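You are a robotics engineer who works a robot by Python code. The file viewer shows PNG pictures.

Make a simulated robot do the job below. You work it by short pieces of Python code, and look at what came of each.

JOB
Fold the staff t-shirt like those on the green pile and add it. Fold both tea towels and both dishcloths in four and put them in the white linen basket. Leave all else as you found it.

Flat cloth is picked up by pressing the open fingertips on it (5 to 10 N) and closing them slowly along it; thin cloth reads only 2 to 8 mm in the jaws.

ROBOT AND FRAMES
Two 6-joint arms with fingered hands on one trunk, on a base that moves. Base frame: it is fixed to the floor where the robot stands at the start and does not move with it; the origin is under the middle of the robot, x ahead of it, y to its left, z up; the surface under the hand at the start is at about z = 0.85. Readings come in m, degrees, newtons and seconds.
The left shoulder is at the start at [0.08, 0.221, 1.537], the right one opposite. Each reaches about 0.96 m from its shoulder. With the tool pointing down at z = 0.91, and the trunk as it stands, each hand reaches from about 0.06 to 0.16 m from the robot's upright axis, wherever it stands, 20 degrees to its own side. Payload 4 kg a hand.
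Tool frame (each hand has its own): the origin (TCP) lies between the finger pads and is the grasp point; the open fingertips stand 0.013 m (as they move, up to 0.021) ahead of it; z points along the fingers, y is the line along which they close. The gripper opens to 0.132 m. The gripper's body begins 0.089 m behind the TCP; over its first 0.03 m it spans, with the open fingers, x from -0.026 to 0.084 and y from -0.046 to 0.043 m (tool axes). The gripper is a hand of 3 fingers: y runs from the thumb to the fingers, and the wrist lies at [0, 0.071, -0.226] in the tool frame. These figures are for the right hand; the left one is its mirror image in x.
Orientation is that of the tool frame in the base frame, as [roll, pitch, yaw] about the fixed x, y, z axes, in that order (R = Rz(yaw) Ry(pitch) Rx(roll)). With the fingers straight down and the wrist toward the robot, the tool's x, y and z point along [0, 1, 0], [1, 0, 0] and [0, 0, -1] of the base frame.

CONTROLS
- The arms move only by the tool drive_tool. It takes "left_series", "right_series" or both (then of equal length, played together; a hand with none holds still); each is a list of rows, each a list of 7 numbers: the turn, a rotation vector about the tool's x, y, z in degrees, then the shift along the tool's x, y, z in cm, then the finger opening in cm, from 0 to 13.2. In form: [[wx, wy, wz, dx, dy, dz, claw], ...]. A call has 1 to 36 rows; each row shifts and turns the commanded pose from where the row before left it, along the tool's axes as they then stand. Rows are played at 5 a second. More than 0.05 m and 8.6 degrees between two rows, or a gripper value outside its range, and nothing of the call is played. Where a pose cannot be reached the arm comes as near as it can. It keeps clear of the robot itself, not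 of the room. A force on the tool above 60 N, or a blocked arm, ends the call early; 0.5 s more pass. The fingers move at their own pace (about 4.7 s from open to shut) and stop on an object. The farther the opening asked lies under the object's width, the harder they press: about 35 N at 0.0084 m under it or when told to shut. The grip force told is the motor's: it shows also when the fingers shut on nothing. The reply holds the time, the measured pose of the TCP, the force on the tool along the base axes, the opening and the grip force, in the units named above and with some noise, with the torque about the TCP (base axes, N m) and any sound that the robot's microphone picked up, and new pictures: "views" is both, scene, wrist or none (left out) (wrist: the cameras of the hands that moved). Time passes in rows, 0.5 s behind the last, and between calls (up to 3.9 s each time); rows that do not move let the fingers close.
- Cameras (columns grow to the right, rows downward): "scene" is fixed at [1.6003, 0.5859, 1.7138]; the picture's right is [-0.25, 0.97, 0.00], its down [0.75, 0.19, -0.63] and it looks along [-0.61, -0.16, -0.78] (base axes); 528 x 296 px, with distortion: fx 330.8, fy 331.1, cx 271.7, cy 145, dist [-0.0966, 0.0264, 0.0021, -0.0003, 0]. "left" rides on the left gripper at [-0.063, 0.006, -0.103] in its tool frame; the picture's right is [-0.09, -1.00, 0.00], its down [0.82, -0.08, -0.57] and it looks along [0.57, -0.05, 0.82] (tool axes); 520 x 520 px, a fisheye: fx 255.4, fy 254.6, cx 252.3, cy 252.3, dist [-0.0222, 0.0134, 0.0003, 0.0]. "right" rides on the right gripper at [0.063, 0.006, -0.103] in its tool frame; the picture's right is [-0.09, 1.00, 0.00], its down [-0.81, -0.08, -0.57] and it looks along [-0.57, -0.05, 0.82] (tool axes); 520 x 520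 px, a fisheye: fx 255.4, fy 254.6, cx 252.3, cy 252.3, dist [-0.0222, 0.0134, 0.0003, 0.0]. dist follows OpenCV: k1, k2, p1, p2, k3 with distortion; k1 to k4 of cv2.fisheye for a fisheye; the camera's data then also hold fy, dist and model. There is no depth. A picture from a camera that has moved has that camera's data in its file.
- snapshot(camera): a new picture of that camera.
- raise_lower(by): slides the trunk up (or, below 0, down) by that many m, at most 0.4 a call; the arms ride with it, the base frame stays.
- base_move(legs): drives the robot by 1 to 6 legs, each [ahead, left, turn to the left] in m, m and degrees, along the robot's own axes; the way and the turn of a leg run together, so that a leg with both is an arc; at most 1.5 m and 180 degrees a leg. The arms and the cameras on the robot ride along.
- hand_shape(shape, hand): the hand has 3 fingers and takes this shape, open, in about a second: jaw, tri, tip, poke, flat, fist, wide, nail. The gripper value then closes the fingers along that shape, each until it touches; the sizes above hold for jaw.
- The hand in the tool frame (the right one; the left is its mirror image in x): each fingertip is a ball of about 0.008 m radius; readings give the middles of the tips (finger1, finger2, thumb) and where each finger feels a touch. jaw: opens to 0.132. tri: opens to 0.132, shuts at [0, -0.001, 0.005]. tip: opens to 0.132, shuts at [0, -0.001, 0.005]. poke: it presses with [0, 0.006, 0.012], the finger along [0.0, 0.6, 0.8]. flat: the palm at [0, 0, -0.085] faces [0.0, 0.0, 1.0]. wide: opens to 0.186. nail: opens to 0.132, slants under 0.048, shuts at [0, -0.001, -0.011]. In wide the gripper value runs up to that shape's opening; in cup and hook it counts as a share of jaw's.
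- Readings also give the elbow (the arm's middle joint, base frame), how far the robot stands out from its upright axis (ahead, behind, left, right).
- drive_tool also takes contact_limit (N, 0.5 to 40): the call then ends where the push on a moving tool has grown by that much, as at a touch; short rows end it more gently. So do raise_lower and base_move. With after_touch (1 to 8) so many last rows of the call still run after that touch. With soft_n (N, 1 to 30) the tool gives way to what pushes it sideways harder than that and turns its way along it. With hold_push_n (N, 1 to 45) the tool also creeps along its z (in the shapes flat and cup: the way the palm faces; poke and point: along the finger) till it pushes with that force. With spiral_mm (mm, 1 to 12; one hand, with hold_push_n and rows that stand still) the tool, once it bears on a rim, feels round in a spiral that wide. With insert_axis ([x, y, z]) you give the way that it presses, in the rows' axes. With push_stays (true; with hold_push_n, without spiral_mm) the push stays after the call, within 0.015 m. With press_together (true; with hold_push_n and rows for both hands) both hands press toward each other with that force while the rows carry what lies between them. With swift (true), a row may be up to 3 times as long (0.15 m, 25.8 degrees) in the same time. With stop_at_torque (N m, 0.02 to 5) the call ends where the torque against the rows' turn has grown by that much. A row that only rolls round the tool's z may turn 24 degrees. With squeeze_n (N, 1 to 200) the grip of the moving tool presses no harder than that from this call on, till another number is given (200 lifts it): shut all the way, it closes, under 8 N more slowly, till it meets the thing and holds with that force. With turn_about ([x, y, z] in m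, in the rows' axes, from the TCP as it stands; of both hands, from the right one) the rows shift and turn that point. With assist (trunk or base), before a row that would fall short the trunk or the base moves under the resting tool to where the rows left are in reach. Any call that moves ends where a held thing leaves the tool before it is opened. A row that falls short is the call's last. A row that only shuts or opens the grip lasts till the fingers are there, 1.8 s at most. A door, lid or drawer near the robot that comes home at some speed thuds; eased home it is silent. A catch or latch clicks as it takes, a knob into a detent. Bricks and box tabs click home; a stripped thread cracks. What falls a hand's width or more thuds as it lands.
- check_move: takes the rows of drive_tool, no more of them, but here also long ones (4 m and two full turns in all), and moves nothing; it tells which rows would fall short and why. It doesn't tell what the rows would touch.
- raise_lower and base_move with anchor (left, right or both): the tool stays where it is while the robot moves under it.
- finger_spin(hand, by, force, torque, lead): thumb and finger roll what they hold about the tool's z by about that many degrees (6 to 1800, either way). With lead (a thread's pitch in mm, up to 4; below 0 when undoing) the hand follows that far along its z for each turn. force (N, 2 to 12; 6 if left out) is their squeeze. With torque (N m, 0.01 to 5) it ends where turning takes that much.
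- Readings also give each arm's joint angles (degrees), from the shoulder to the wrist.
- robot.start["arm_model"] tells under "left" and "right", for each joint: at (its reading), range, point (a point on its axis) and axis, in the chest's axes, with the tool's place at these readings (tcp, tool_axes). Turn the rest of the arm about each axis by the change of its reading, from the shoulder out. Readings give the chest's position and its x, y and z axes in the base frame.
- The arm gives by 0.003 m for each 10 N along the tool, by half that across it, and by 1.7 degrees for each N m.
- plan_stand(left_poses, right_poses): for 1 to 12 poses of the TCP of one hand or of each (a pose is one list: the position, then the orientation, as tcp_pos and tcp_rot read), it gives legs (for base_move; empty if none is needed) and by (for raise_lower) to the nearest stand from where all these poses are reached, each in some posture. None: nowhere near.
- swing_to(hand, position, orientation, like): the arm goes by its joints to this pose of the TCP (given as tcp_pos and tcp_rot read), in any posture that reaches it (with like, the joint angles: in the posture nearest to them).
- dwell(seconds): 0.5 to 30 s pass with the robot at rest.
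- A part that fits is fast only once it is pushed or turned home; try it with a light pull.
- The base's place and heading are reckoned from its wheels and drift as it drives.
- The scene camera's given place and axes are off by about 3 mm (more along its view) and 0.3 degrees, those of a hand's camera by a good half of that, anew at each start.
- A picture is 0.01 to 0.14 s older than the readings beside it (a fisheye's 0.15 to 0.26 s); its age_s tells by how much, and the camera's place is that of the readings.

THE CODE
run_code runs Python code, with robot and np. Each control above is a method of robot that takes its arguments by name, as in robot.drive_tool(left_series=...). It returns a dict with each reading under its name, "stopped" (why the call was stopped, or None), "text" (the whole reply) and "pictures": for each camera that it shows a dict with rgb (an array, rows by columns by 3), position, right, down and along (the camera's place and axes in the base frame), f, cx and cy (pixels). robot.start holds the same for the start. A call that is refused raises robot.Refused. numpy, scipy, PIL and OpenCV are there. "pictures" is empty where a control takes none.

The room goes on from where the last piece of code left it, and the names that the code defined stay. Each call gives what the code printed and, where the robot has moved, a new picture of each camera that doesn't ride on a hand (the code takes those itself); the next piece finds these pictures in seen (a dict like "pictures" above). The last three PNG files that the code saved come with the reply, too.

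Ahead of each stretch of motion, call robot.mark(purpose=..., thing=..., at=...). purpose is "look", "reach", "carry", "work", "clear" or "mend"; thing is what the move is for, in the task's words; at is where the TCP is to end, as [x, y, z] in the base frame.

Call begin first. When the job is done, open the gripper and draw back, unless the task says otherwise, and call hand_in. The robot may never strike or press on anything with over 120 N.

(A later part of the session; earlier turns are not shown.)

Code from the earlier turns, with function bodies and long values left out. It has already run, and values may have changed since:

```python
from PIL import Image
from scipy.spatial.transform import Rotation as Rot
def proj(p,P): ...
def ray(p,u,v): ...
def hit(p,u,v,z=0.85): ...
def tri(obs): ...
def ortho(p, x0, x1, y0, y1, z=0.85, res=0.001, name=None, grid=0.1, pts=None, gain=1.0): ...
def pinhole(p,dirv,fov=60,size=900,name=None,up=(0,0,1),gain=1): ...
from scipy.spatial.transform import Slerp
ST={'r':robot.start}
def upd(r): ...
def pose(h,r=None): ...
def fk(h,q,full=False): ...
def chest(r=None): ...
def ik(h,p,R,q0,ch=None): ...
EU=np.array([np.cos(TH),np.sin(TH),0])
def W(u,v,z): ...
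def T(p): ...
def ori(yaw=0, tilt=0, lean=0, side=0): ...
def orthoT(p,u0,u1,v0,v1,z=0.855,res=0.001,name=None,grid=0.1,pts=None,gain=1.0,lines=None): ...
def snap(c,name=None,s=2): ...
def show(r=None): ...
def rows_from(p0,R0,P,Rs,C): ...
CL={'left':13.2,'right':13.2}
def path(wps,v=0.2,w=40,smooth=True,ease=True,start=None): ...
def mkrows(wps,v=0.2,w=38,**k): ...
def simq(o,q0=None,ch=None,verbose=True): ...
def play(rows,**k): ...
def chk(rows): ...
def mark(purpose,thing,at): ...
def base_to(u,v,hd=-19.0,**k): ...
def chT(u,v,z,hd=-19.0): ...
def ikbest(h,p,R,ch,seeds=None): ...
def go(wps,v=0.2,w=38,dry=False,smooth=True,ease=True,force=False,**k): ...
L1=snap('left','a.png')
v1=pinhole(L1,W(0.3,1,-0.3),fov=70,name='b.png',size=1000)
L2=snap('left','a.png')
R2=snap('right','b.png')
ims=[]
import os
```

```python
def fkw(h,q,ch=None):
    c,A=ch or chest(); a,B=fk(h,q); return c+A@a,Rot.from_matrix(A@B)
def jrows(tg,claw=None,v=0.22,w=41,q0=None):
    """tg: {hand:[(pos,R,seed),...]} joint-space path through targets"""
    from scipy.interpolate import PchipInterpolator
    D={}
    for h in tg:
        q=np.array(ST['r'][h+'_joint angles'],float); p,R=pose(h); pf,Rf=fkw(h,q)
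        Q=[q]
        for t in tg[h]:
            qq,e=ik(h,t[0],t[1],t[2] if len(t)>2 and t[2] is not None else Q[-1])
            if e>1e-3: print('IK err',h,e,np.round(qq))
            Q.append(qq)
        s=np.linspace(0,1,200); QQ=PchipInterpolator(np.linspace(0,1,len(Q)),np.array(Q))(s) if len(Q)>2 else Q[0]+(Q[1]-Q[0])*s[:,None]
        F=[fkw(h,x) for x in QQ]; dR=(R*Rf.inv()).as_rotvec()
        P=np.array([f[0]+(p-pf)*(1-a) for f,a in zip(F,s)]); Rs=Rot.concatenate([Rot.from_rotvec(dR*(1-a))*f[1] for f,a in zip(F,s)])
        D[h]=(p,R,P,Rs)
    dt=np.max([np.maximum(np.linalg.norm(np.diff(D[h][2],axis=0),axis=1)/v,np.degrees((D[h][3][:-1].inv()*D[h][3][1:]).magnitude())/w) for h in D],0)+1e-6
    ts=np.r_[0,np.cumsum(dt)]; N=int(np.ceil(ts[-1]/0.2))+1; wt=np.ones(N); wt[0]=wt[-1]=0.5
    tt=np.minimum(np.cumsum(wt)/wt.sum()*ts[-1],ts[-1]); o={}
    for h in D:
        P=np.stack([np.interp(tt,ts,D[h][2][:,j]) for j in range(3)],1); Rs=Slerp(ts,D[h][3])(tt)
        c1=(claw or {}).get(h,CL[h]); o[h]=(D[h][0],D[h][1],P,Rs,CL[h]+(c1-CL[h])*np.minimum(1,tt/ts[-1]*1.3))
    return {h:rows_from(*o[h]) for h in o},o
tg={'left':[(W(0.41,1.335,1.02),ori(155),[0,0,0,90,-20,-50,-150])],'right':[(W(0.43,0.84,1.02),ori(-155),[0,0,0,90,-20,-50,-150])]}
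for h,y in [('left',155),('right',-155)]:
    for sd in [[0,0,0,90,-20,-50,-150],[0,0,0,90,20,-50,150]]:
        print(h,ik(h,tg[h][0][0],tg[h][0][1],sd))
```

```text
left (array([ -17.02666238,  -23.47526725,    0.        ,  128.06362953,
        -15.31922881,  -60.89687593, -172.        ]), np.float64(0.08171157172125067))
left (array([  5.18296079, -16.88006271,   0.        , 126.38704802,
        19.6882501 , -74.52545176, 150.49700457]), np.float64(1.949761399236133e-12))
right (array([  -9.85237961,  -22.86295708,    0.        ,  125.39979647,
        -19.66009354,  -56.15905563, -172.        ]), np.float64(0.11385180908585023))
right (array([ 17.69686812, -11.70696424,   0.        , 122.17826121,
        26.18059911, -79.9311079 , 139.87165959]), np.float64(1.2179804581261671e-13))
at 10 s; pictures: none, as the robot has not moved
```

```python
SEED=[0,0,0,90,20,-50,150]
tg={'left':[(W(0.41,1.335,1.03),ori(155),SEED)],'right':[(W(0.42,0.84,1.03),ori(-155),SEED)]}
rows,o=jrows(tg,claw={'left':4,'right':4})
for h in o:
    print(h,len(rows[h])); print(np.round([T(p) for p in o[h][2]][::2],3).tolist()); print(np.max([np.linalg.norm(r[:3]) for r in rows[h]]),np.max([np.linalg.norm(r[3:6]) for r in rows[h]]))
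chk(rows);
```

```text
left 21
[[0.722, 1.394, 1.255], [0.702, 1.409, 1.232], [0.677, 1.422, 1.207], [0.647, 1.431, 1.179], [0.614, 1.434, 1.15], [0.577, 1.432, 1.121], [0.54, 1.422, 1.094], [0.502, 1.406, 1.07], [0.466, 1.384, 1.05], [0.433, 1.357, 1.036], [0.41, 1.335, 1.03]]
7.9660661679363045 2.3793155561821573
right 21
[[0.7, 0.874, 1.061], [0.684, 0.845, 1.057], [0.66, 0.82, 1.052], [0.631, 0.799, 1.047], [0.599, 0.785, 1.04], [0.564, 0.778, 1.034], [0.528, 0.778, 1.027], [0.494, 0.787, 1.023], [0.463, 0.801, 1.022], [0.437, 0.822, 1.025], [0.42, 0.84, 1.03]]
7.965878217689777 1.8223669326922418
every row is in reach
left fingertips at the last pose, as now bent (base frame): [[0.778, 1.19, 1.024], [0.761, 1.173, 1.024], [0.876, 1.078, 1.026]]
right fingertips at the last pose, as now bent (base frame): [[0.599, 0.638, 1.024], [0.596, 0.662, 1.024], [0.746, 0.666, 1.026]]
at 10 s; pictures: scene
```

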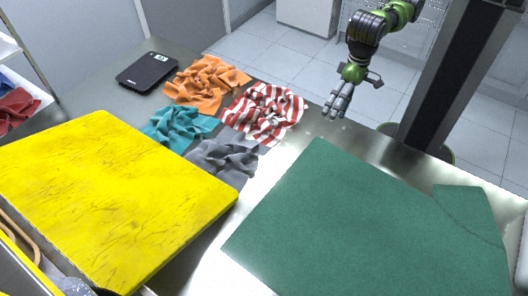

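```python
mark('reach','staff t-shirt',W(0.41,1.335,1.03))
r=play(rows); show(r)
L3=snap('left','a.png'); R3=snap('right','b.png')
```

```text
t 15.1 stopped: None base [0.3702, 1.0612, -18.9] T [0.005 1.124] chest z 1.5364
  left [0.4095 1.3363 1.0303] [180.0, -0.1, -134.1] F [1.2, 0.1, -0.6] w 0.0396 f 0.1 q [5.4, -16.8, 0.0, 128.3, 19.7, -76.4, 150.9]
  right [0.4204 0.841  1.0303] [-179.9, 0.0, -84.2] F [-0.4, -0.1, -0.1] w 0.0406 f 0.2 q [18.5, -13.1, 0.0, 125.2, 26.6, -81.5, 140.0]
   ["left joints allow a turn about the tool's z of: [60.0, -10.0]", "right joints allow a turn about the tool's z of: [20.0, -50.0]"]
at 15 s; pictures: scene, a.png, b.png
```

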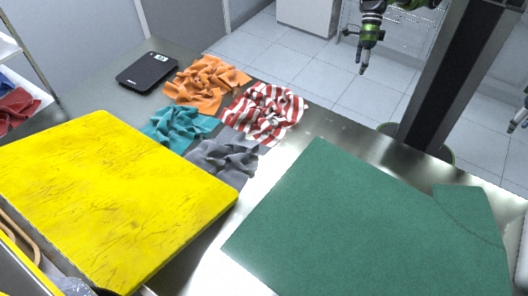

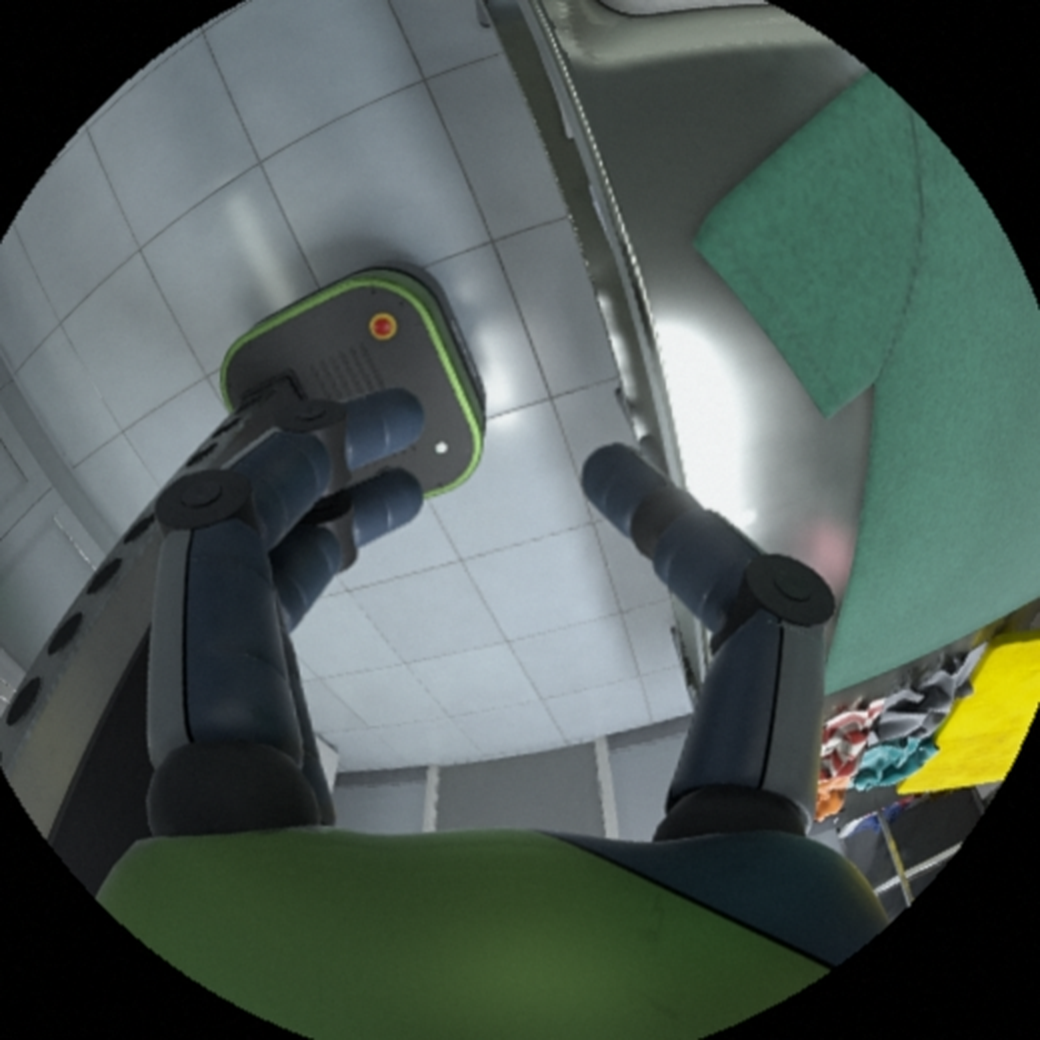

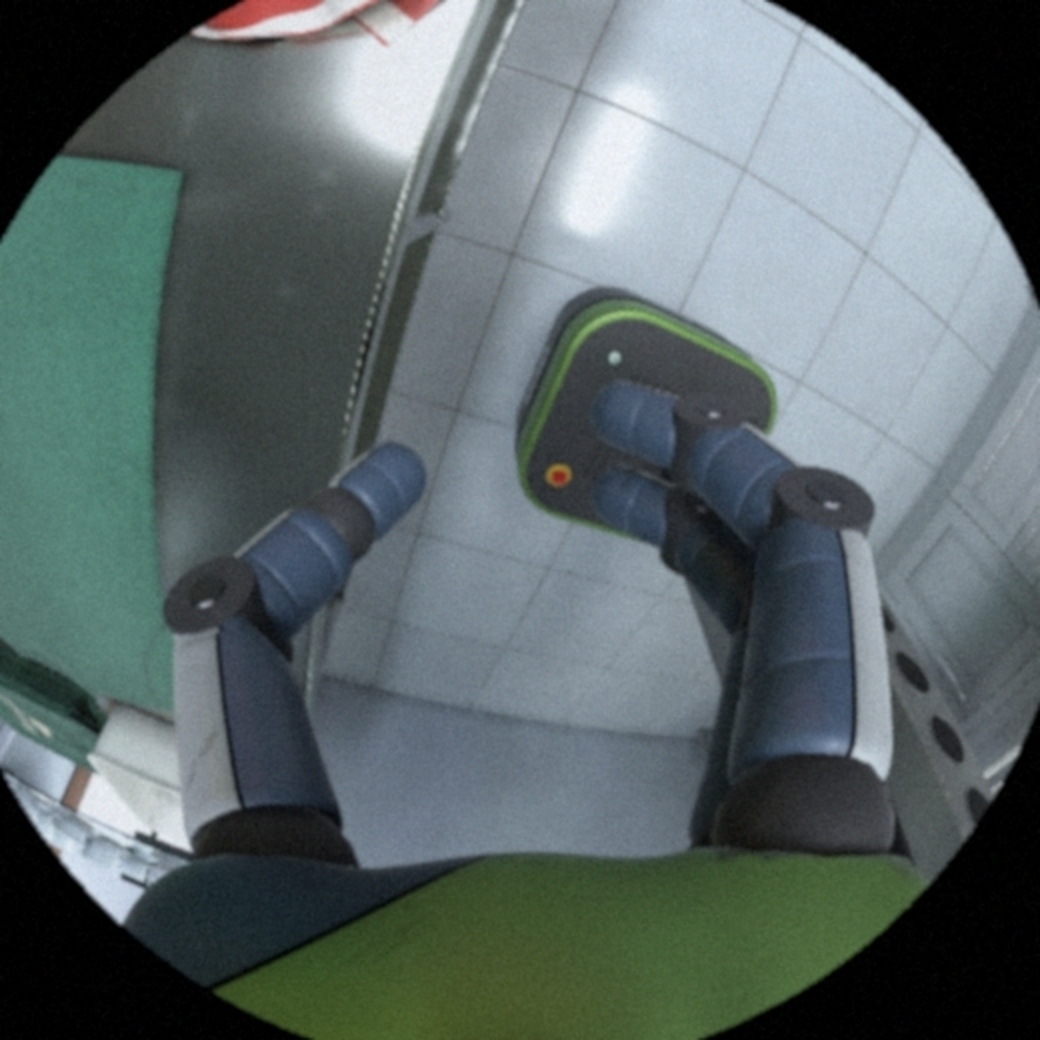

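```python
a=orthoT(L3,-0.4,0.9,0.3,2.2,z=0.2,res=0.002,name='t1.png',gain=1.5)
b=orthoT(R3,-0.4,0.9,0.3,2.2,z=0.2,res=0.002,name='t2.png',gain=1.5)
Image.fromarray(np.vstack([np.array(Image.open('t1.png')),np.array(Image.open('t2.png'))])).save('a.png')
os.remove('t1.png');os.remove('t2.png')
v2=pinhole(L3,W(0.15,-0.35,-1),fov=70,name='b.png',size=1000,gain=1.6,up=EU)
for z in [0,0.15,0.2,0.25]:
    print(z,[np.round(T(hit(L3,u/2,v/2,z)),3) for u,v in [(510,65),(570,210),(620,388),(484,420)]],[np.round(T(hit(R3,u/2,v/2,z)),3) for u,v in [(495,65),(435,235),(395,390),(518,440)]])
print(T(L3['position']),T(R3['position']))
print(tri([(L3,383/2,326/2),(R3,559/2,475/2)]),tri([(L3,441/2,447/2),(R3,615/2,357/2)]))
```

```text
0 [array([0.542, 1.671, 0.   ]), array([0.55 , 1.317, 0.   ]), array([0.539, 0.874, 0.   ]), array([0.199, 0.9  , 0.   ])] [array([0.561, 0.506, 0.   ]), array([0.553, 0.914, 0.   ]), array([0.538, 1.301, 0.   ]), array([0.21 , 1.334, 0.   ])]
0.15 [array([0.527, 1.635, 0.15 ]), array([0.534, 1.327, 0.15 ]), array([0.525, 0.943, 0.15 ]), array([0.23 , 0.965, 0.15 ])] [array([0.545, 0.543, 0.15 ]), array([0.538, 0.897, 0.15 ]), array([0.525, 1.232, 0.15 ]), array([0.24 , 1.261, 0.15 ])]
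0.2 [array([0.522, 1.622, 0.2  ]), array([0.529, 1.331, 0.2  ]), array([0.52 , 0.966, 0.2  ]), array([0.24 , 0.987, 0.2  ])] [array([0.539, 0.555, 0.2  ]), array([0.533, 0.891, 0.2  ]), array([0.52, 1.21, 0.2 ]), array([0.251, 1.236, 0.2  ])]
0.25 [array([0.517, 1.61 , 0.25 ]), array([0.524, 1.334, 0.25 ]), array([0.515, 0.989, 0.25 ]), array([0.25 , 1.009, 0.25 ])] [array([0.534, 0.567, 0.25 ]), array([0.528, 0.885, 0.25 ]), array([0.516, 1.187, 0.25 ]), array([0.261, 1.212, 0.25 ])]
[0.43106817 1.39515193 1.1328    ] [0.43997038 0.78109554 1.1322    ]
(array([0.55437847, 1.13464361, 0.26158053]), [array([ 0.7, -0.3]), array([0.6, 0.3])]) (array([0.46641243, 0.88233635, 0.25605182]), [array([ 0.6, -0.3]), array([0.7, 0.3])])
at 15 s; pictures: a.png, b.png
```

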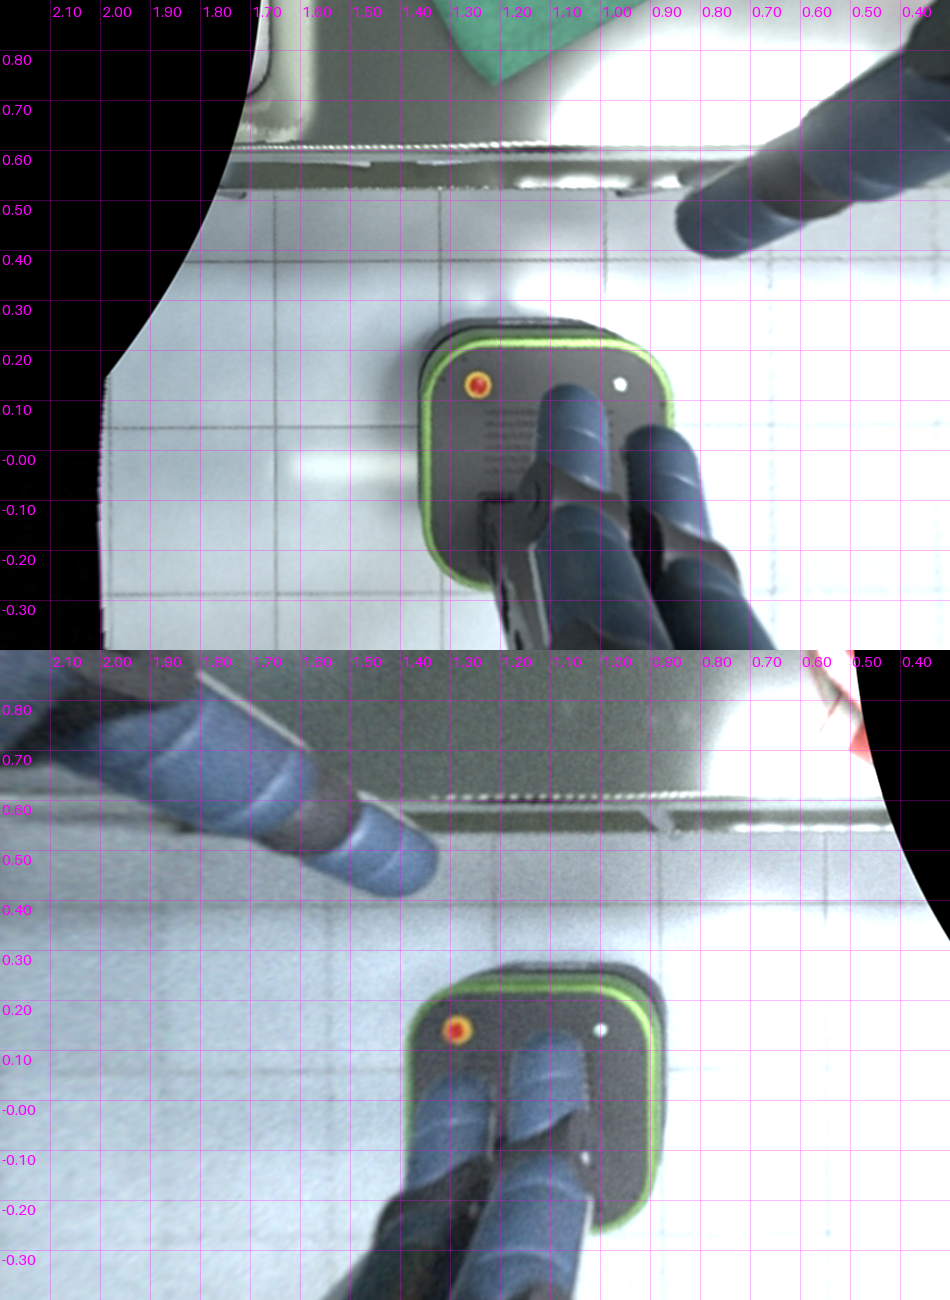

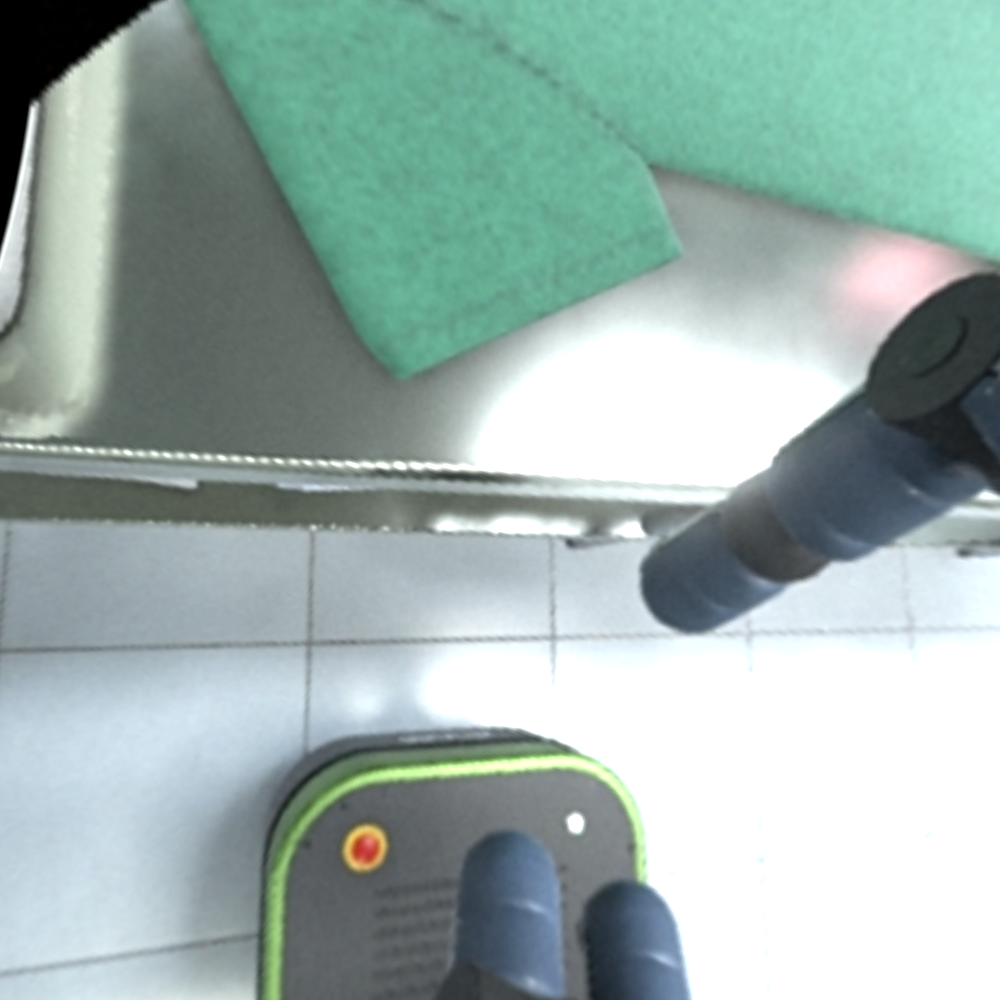

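```python
def oT(p,*a,**k):
    orthoT(p,*a,name='/tmp/t.png',**k); return np.array(Image.open('/tmp/t.png'))
S3=snap('scene')
Image.fromarray(np.vstack([oT(L3,0.45,0.85,0.65,1.55,res=0.0007,grid=0.05),oT(R3,0.45,0.85,0.65,1.55,res=0.0007,grid=0.05)])).save('a.png')
orthoT(S3,0.45,1.2,0.65,1.55,res=0.0007,grid=0.05,name='b.png')
print('sleeve tip',T(hit(L3,695/2,244/2,0.855)),'low',T(hit(L3,829/2,418/2,0.855)),'hem',T(hit(R3,183/2,172/2,0.855)))
print(tri([(R3,183/2,172/2),(R2,196/2,528/2)]))
```

```text
sleeve tip [0.52199674 1.34019419 0.855     ] low [0.60044834 1.20396403 0.855     ] hem [0.62755439 0.80635445 0.855     ]
(array([0.8549755 , 0.55536097, 0.85948022]), [array([-1.7, -2.2]), array([-2.6, -1.4])])
at 15 s; pictures: t.png, a.png, b.png
```

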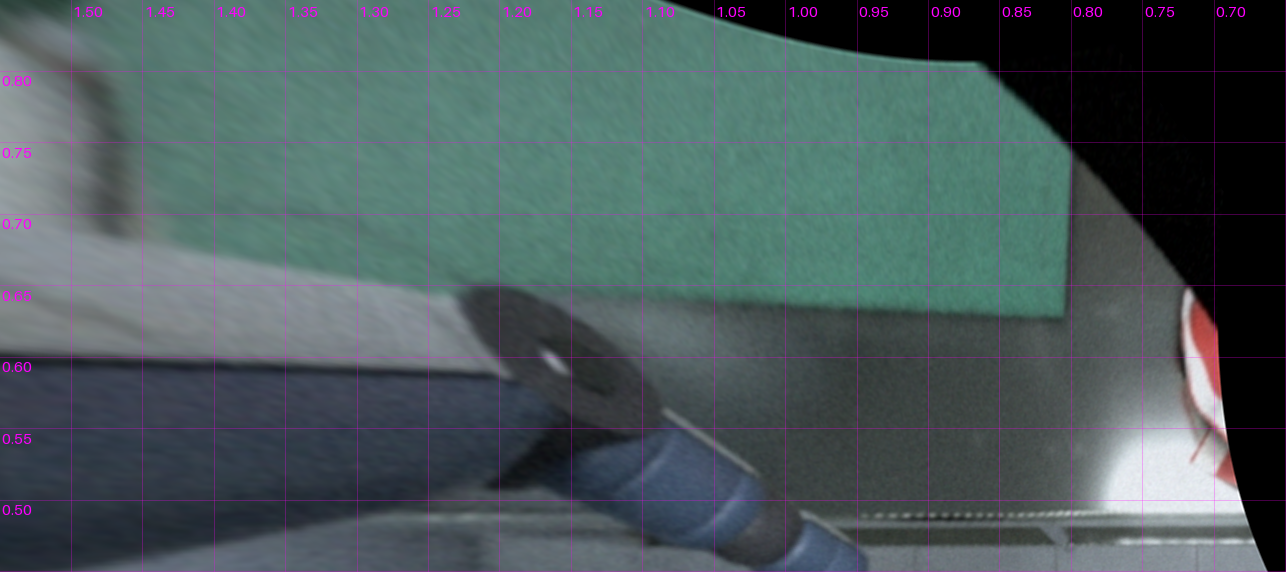

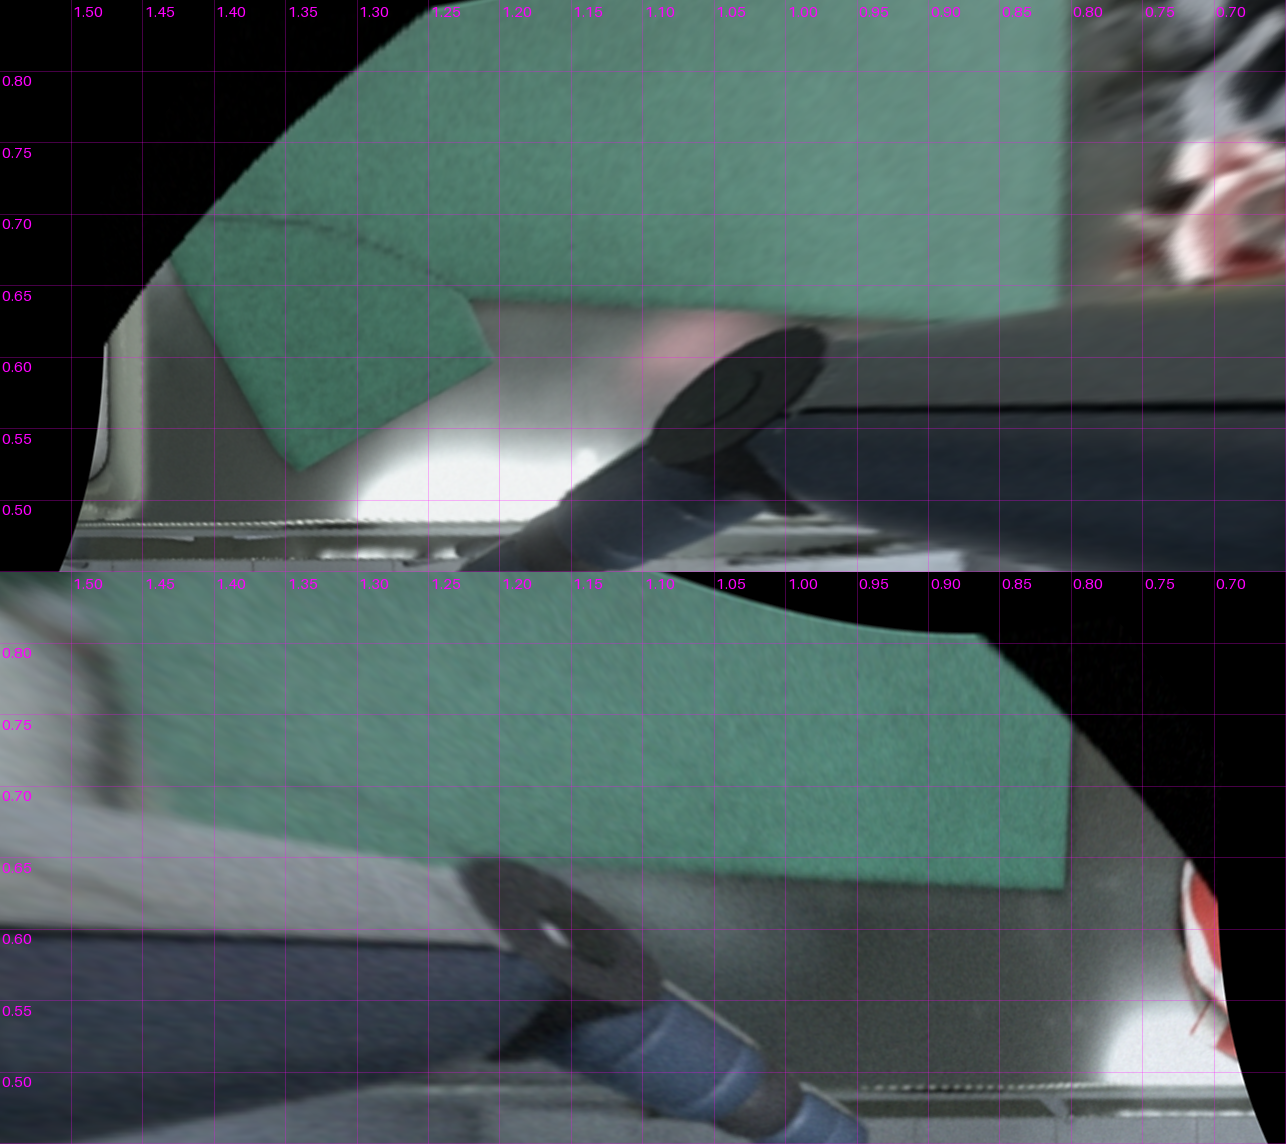

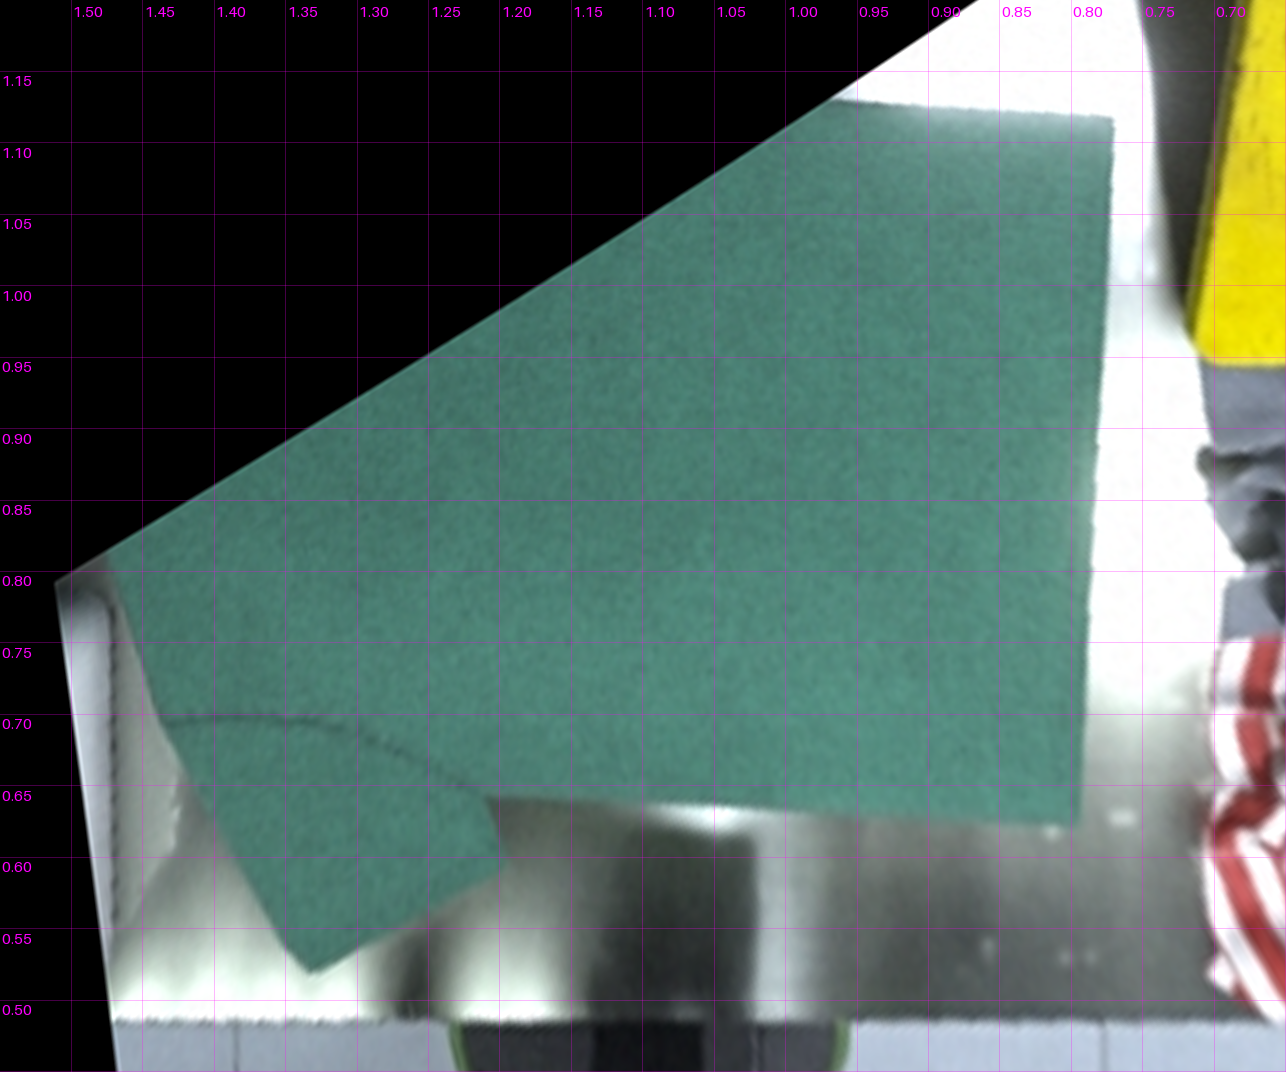

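```python
def oT(p,*a,**k):
    import io
    b=io.BytesIO(); b.name='t.bmp'; orthoT(p,*a,name=b,**k); b.seek(0); return np.array(Image.open(b))
print(ST['r']['left_fingertips'],ST['r']['right_fingertips'])
def dirv(a): return np.array([np.cos(np.radians(a)),np.sin(np.radians(a))])
def simpath(h,pts,ch,q0=SEED):
    q=q0;out=[]
    for p,R in pts:
        q,e=ik(h,p,R,q,ch); out.append((np.round(T(p),3).tolist(),np.round(q).astype(int).tolist(),round(float(e),4)))
    for x in out: print('  ',h,*x)
for bu,zc in [(0.005,1.40),(0.05,1.44)]:
    print(bu,zc); ch=chT(bu,1.124,zc)
    simpath('left',[(W(*p),ori(160,tl)) for p,tl in [((0.553,1.332,0.868),0),((0.33,1.30,0.90),0),((0.42,1.30,1.0),0),((0.53,1.30,1.05),0),((0.73,1.30,0.875),0)]],ch)
    simpath('right',[(W(*p),ori(-145,tl)) for p,tl in [((0.65,0.828,0.868),0),((0.43,0.785,0.90),0),((0.53,0.785,0.94),0),((0.62,0.785,0.875),0)]],ch)
print('fold 2')
for zc in [1.40,1.35,1.30,1.25]:
    print(zc); ch=chT(0.21,1.10,zc)
    simpath('left',[(W(*p),ori(y,0)) for p,y in [((1.0,1.28,0.868),165),((0.79,1.28,1.05),165),((0.57,1.28,0.88),160)]],ch)
    simpath('right',[(W(*p),ori(y,0)) for p,y in [((0.88,0.78,0.868),-165),((0.68,0.78,0.88),-165)]],ch)
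```

```text
[[-0.0121, 0.0271, 0.0046], [0.0119, 0.0283, 0.0044], [0.0002, -0.0289, 0.0044]] [[0.0115, 0.0277, 0.0047], [-0.0124, 0.0277, 0.0046], [0.0003, -0.0291, 0.0037]]
0.005 1.4
   left [0.553, 1.332, 0.868] [2, 5, 0, 102, 15, -70, 158] 0.0
   left [0.33, 1.3, 0.9] [-6, -30, 0, 138, 9, -69, 166] 0.0
   left [0.42, 1.3, 1.0] [-4, -7, 0, 139, 10, -93, 168] 0.0
   left [0.53, 1.3, 1.05] [-3, 14, 0, 124, 11, -99, 169] 0.0
   left [0.73, 1.3, 0.875] [-2, 34, 0, 61, 14, -57, 158] 0.0
   right [0.65, 0.828, 0.868] [13, 23, 0, 77, 30, -73, 130] 0.0
   right [0.43, 0.785, 0.9] [29, -5, 0, 119, 35, -93, 125] 0.0
   right [0.53, 0.785, 0.94] [22, 10, 0, 108, 33, -93, 132] 0.0
   right [0.62, 0.785, 0.875] [18, 20, 0, 82, 32, -78, 127] 0.0
0.05 1.44
   left [0.553, 1.332, 0.868] [2, -3, 0, 104, 15, -64, 156] 0.0
   left [0.33, 1.3, 0.9] [-9, -39, 0, 135, 9, -58, 166] 0.0
   left [0.42, 1.3, 1.0] [-5, -18, 0, 141, 10, -84, 168] 0.0
   left [0.53, 1.3, 1.05] [-3, 4, 0, 129, 11, -94, 168] 0.0
   left [0.73, 1.3, 0.875] [-2, 25, 0, 68, 14, -56, 158] 0.0
   right [0.65, 0.828, 0.868] [14, 15, 0, 81, 31, -71, 128] 0.0
   right [0.43, 0.785, 0.9] [33, -13, 0, 119, 36, -89, 117] 0.0
   right [0.53, 0.785, 0.94] [25, 2, 0, 111, 34, -90, 127] 0.0
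   right [0.62, 0.785, 0.875] [20, 13, 0, 86, 33, -76, 124] 0.0
fold 2
1.4
   left [1.0, 1.28, 0.868] [-2, 53, 0, 24, 13, -39, 160] 0.0
   left [0.79, 1.28, 1.05] [-3, 20, 0, 114, 8, -95, 171] 0.0
   left [0.57, 1.28, 0.88] [-4, -24, 0, 131, 11, -68, 164] 0.0
   right [0.88, 0.78, 0.868] [13, 25, 0, 73, 19, -64, 149] 0.0
   right [0.68, 0.78, 0.88] [20, -4, 0, 114, 22, -77, 147] 0.0
1.35
   left [1.0, 1.28, 0.868] [-2, 48, 0, 42, 11, -51, 163] 0.0
   left [0.79, 1.28, 1.05] [-3, 26, 0, 116, 8, -102, 172] 0.0017
   left [0.57, 1.28, 0.88] [-4, -22, 0, 138, 10, -78, 166] 0.0
   right [0.88, 0.78, 0.868] [13, 26, 0, 80, 18, -71, 152] 0.0
   right [0.68, 0.78, 0.88] [20, -1, 0, 120, 22, -85, 150] 0.0
1.3
   left [1.0, 1.28, 0.868] [-2, 48, 0, 51, 10, -60, 165] 0.0
   left [0.79, 1.28, 1.05] [-3, 31, 0, 117, 8, -110, 172] 0.0056
   left [0.57, 1.28, 0.88] [-4, -18, 0, 144, 10, -88, 168] 0.0
   right [0.88, 0.78, 0.868] [13, 28, 0, 85, 18, -78, 154] 0.0
   right [0.68, 0.78, 0.88] [20, 2, 0, 125, 21, -93, 153] 0.0
1.25
   left [1.0, 1.28, 0.868] [-2, 49, 0, 57, 9, -67, 166] 0.0
   left [0.79, 1.28, 1.05] [-3, 38, 0, 118, 8, -115, 172] 0.0099
   left [0.57, 1.28, 0.88] [-4, -9, 0, 147, 11, -101, 170] 0.0117
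   right [0.88, 0.78, 0.868] [13, 31, 0, 90, 17, -85, 156] 0.0
   right [0.68, 0.78, 0.88] [20, 7, 0, 129, 22, -101, 156] 0.0
at 15 s; pictures: none, as the robot has not moved
```

```python
tipL=np.array([0.522,1.340]); corR=np.array([0.627,0.806])
gL=tipL+0.032*dirv(-17); gR=corR+0.032*dirv(38)
oL=ori(160); oR=ori(-145)
mark('reach','staff t-shirt',W(*gL,0.89))
go({'left':[(W(*gL,1.045),oL,4)],'right':[(W(*gR,1.045),oR,4)]})
r=upd(robot.raise_lower(by=-0.155)); show(r)
L4=snap('left'); R4=snap('right')
def tips(h,r=None):
    r=r or ST['r']; p,R=pose(h,r); return np.array([T(p+R.apply(t)) for t in r[h+'_fingertips']])
print(tips('left'),tips('right'))
Image.fromarray(np.hstack([oT(L4,0.45,0.7,1.2,1.45,res=0.0004,grid=0.05,pts=tips('left')),oT(R4,0.55,0.8,0.7,0.95,res=0.0004,grid=0.05,pts=tips('right'))])).save('a.png')
```

```text
t 17.2 stopped: None base [0.3702, 1.0612, -18.9] T [0.005 1.124] chest z 1.5364
  left [0.552  1.3304 1.0457] [-179.9, 0.3, -128.8] F [1.2, 0.7, -1.0] w 0.0396 f 0.0 q [1.6, 4.9, 0.0, 109.4, 13.9, -76.4, 159.7]
  right [0.6508 0.8267 1.0448] [179.9, -0.1, -73.8] F [-0.5, -0.7, -0.6] w 0.0406 f 0.1 q [12.8, 22.7, 0.0, 84.8, 28.9, -79.5, 133.8]
   ["left joints allow a turn about the tool's z of: [70.0, -10.0]", "right joints allow a turn about the tool's z of: [30.0, -70.0]"]
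t 19.6 stopped: None base [0.3702, 1.0612, -18.9] T [0.005 1.124] chest z 1.3814
  left [0.552 1.331 0.891] [-180.0, 0.2, -128.9] F [1.1, 0.5, -1.0] w 0.0396 f 0.1 q [1.7, 4.9, 0.0, 109.5, 14.0, -76.6, 159.6]
  right [0.6515 0.8265 0.8902] [179.8, 0.0, -73.8] F [-0.6, 0.2, -0.5] w 0.0406 f 0.1 q [12.8, 22.9, 0.0, 84.7, 28.9, -79.6, 133.9]
[[0.53067319 1.3516575  0.88644226]
 [0.52137555 1.32949852 0.88655849]
 [0.57914245 1.32103011 0.88659933]] [[0.63548077 0.80116495 0.88559672]
 [0.62170433 0.82069491 0.88569672]
 [0.67544113 0.84306014 0.88639844]]
at 20 s; pictures: scene, a.png
```

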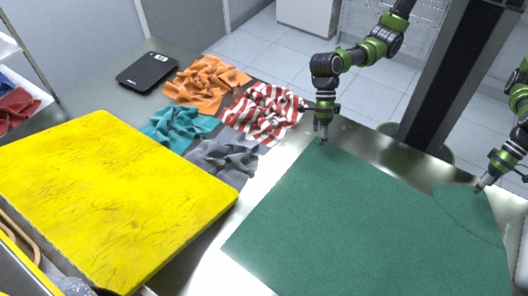

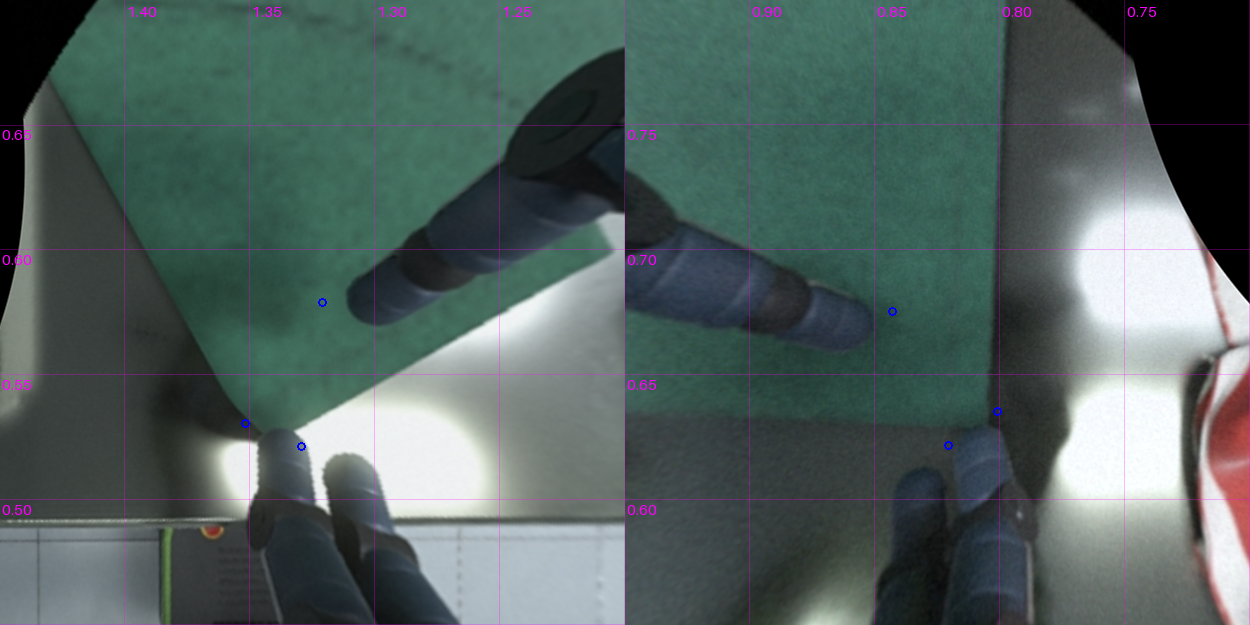

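```python
gL=gL+0.009*dirv(-15); gR=gR+0.009*dirv(40)
mark('reach','staff t-shirt',W(*gL,0.866))
go({'left':[(W(*gL,0.872),oL)],'right':[(W(*gR,0.872),oR)]},v=0.06)
def pinch(hs,N=7,n0=4,step=0.4,n1=3,**k):
    c0=max(CL[h] for h in hs); n=int(np.ceil(c0/step))
    rows={h:[[0,0,0,0,0,0,CL[h]]]*n0+[[0,0,0,0,0,0,float(CL[h]*(1-(i+1)/n))] for i in range(n)]+[[0,0,0,0,0,0,0]]*n1 for h in hs}
    r=play(rows,hold_push_n=N,**k); show(r); return r
r=pinch(['left','right'])
L5=snap('left'); R5=snap('right')
def both(a,b,name='a.png',s=1.5):
    im=Image.fromarray(np.hstack([a['rgb'],b['rgb']])); im.resize((int(im.width*s),int(im.height*s)),Image.LANCZOS).save(name)
both(L5,R5)
print(tips('left'),tips('right'))
```

```text
t 20.6 stopped: None base [0.3702, 1.0612, -18.9] T [0.005 1.124] chest z 1.3814
  left [0.562  1.328  0.8712] [-180.0, 0.2, -128.9] F [0.8, 0.5, -1.0] w 0.0396 f 0.1 q [1.3, 5.6, 0.0, 105.3, 14.0, -73.1, 159.2]
  right [0.6593 0.8318 0.8712] [179.8, 0.0, -73.7] F [-0.8, 0.0, 0.3] w 0.0406 f 0.0 q [12.0, 23.4, 0.0, 80.7, 28.9, -76.3, 132.8]
   ["left joints allow a turn about the tool's z of: [80.0, -10.0]", "right joints allow a turn about the tool's z of: [30.0, -80.0]"]
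t 27.5 stopped: None base [0.3702, 1.0612, -18.9] T [0.005 1.124] chest z 1.3814
  left [0.5611 1.3287 0.8619] [-179.9, -0.1, -128.9] F [-0.1, 1.1, 7.0] w 0.007 f 35.4 q [1.5, 5.3, 0.0, 103.8, 14.5, -71.6, 158.6]
  right [0.6593 0.8318 0.8639] [-179.7, -0.3, -73.8] F [-1.6, -0.4, 6.9] w 0.0077 f 35.1 q [12.1, 23.1, 0.0, 79.6, 29.3, -74.6, 132.0]
   ['left_mean force: [0.56, 0.42, 6.02]', 'left_touch: [-, [0.0095, 0.0038, 0.0095], -]', 'right_mean force: [-0.77, -0.11, 6.2]', "left joints allow a turn about the tool's z of: [80.0, -10.0]", "right joints allow a turn about the tool's z of: [30.0, -80.0]"]
[[0.5601939  1.3414305  0.85997051]
 [0.55074422 1.31943037 0.85830978]
 [0.56362893 1.32742986 0.86260541]] [[0.65922082 0.81564272 0.86011948]
 [0.64563531 0.83750723 0.85959278]
 [0.66650181 0.8367018  0.86224612]]
at 28 s; pictures: scene, a.png
```

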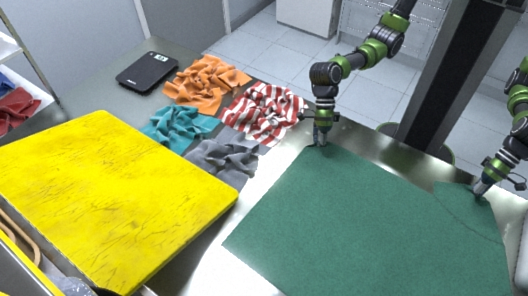

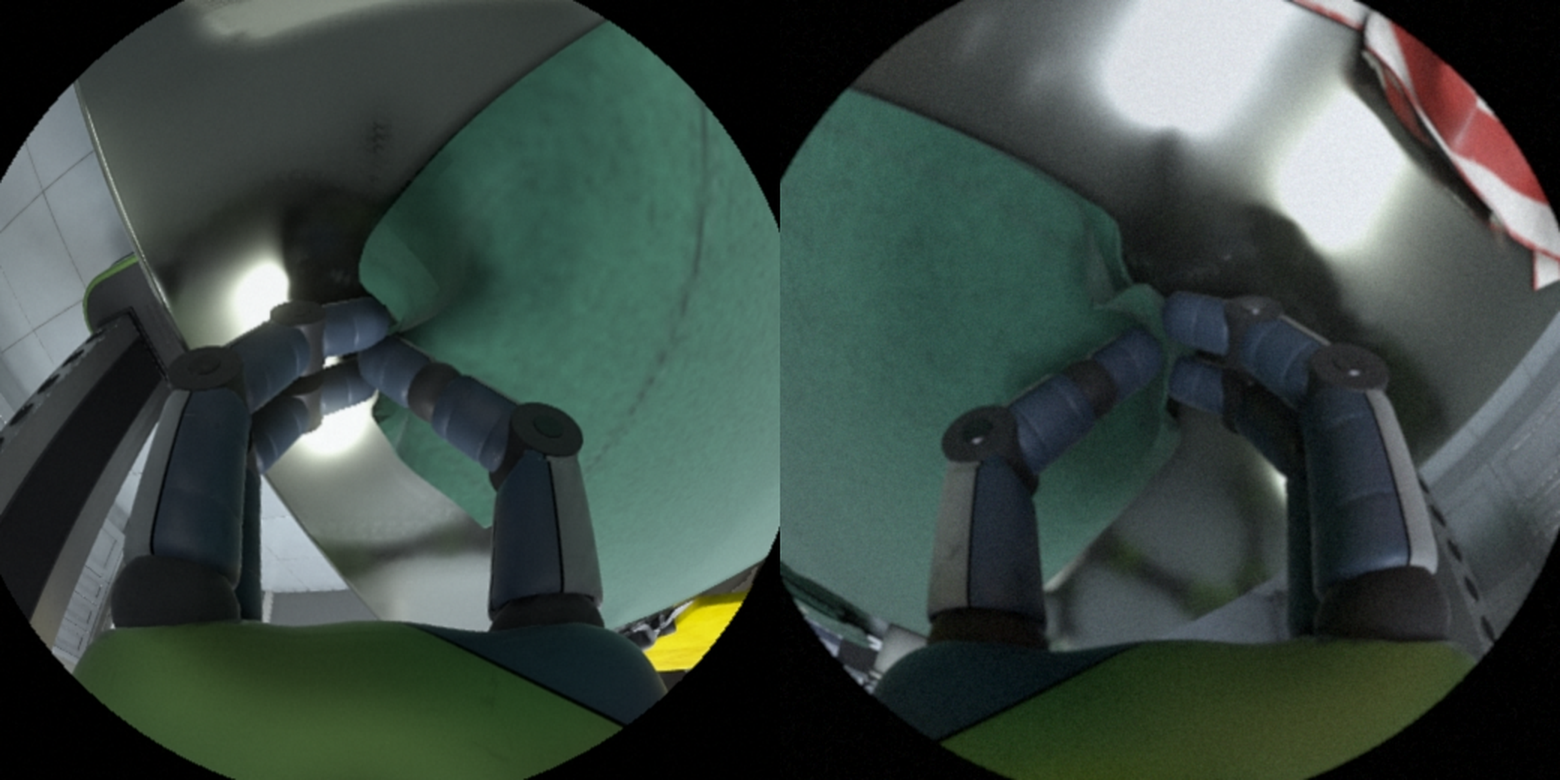

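```python
def zoom(ps,box=(150,130,370,350),name='a.png',s=3.5,gain=1.6):
    ims=[np.clip(p['rgb'][box[1]:box[3],box[0]:box[2]]*float(gain),0,255).astype(np.uint8) for p in ps]
    im=Image.fromarray(np.hstack(ims)); im.resize((int(im.width*s),int(im.height*s)),Image.LANCZOS).save(name)
zoom([L5,R5])
print(ST['r']['left_fingertips'],ST['r']['right_fingertips'])
```

```text
[[-0.0117, 0.0052, 0.0019], [0.0122, 0.0066, 0.0036], [0.0003, -0.0028, -0.0007]] [[0.0131, 0.0094, 0.0038], [-0.0126, 0.0079, 0.0042], [0.0001, -0.0087, 0.0017]]
at 28 s; pictures: a.png
```

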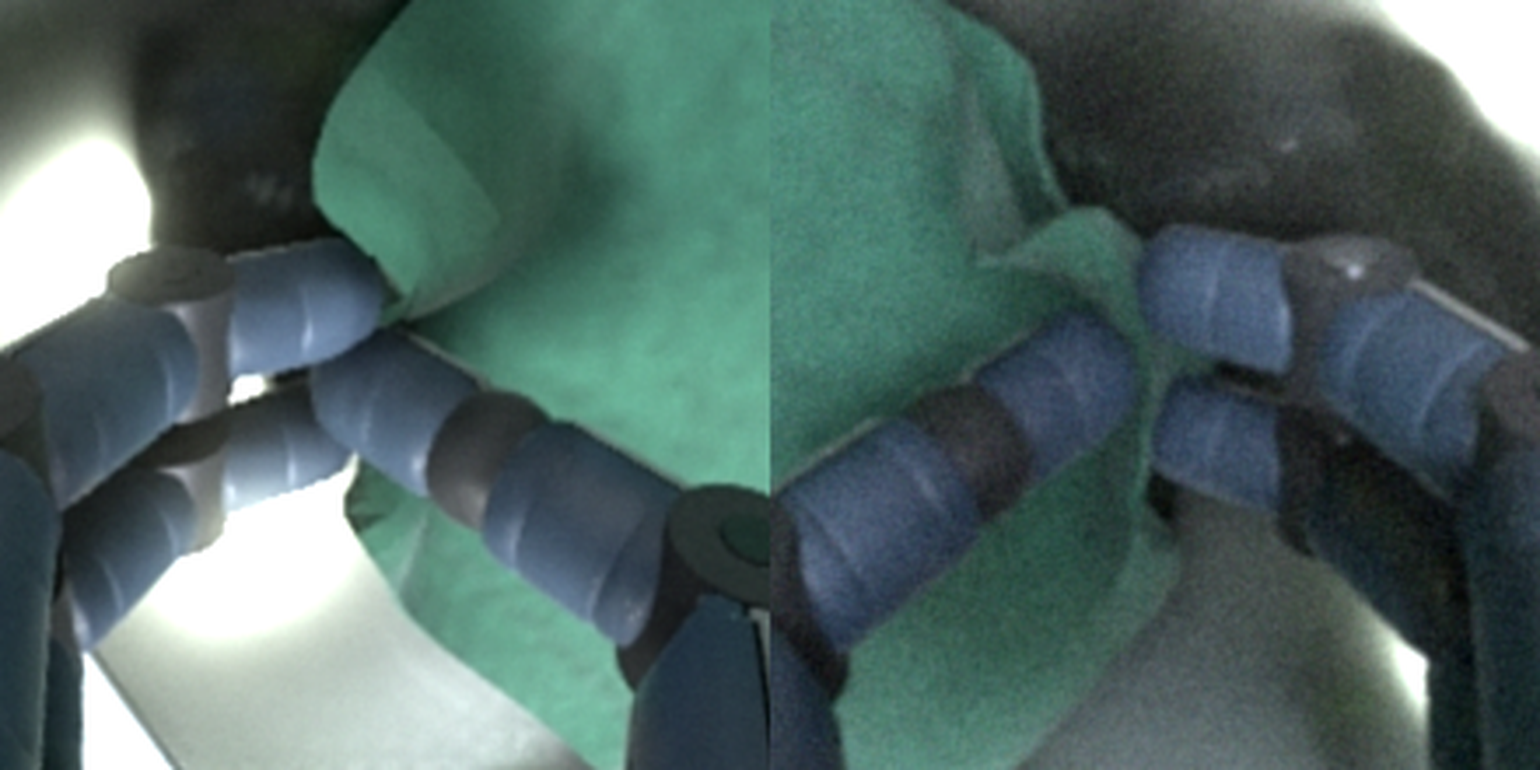

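```python
mark('work','staff t-shirt',W(gL[0]-0.02,gL[1]-0.02,0.90))
go({'left':[(W(gL[0],gL[1],0.88),oL,0),(W(gL[0]-0.015,gL[1]-0.015,0.90),oL,0)],'right':[(W(gR[0],gR[1],0.88),oR,0),(W(gR[0]-0.015,gR[1]-0.015,0.90),oR,0)]},v=0.06)
L5=snap('left'); R5=snap('right'); both(L5,R5); zoom([L5,R5],name='b.png')
print(ST['r']['left_fingertips'],ST['r']['right_fingertips'])
```

```text
t 29.2 stopped: None base [0.3702, 1.0612, -18.9] T [0.005 1.124] chest z 1.3814
  left [0.5467 1.313  0.8964] [179.9, -0.1, -128.9] F [1.1, 0.5, -1.5] w 0.0067 f 34.7 q [-0.7, 4.5, 0.0, 111.0, 12.7, -77.3, 162.3]
  right [0.6445 0.8163 0.8966] [179.8, 0.3, -74.3] F [-0.3, 0.2, 0.2] w 0.0077 f 35.3 q [14.1, 22.4, 0.0, 86.5, 29.3, -81.4, 134.1]
   ["left joints allow a turn about the tool's z of: [70.0, -10.0]", "right joints allow a turn about the tool's z of: [30.0, -60.0]"]
[[-0.0117, 0.0052, 0.0019], [0.0122, 0.0066, 0.0036], [0.0003, -0.0028, -0.0007]] [[0.0127, 0.0081, 0.0038], [-0.0111, 0.0063, 0.0031], [0.0001, -0.0087, 0.0017]]
at 29 s; pictures: scene, a.png, b.png
```

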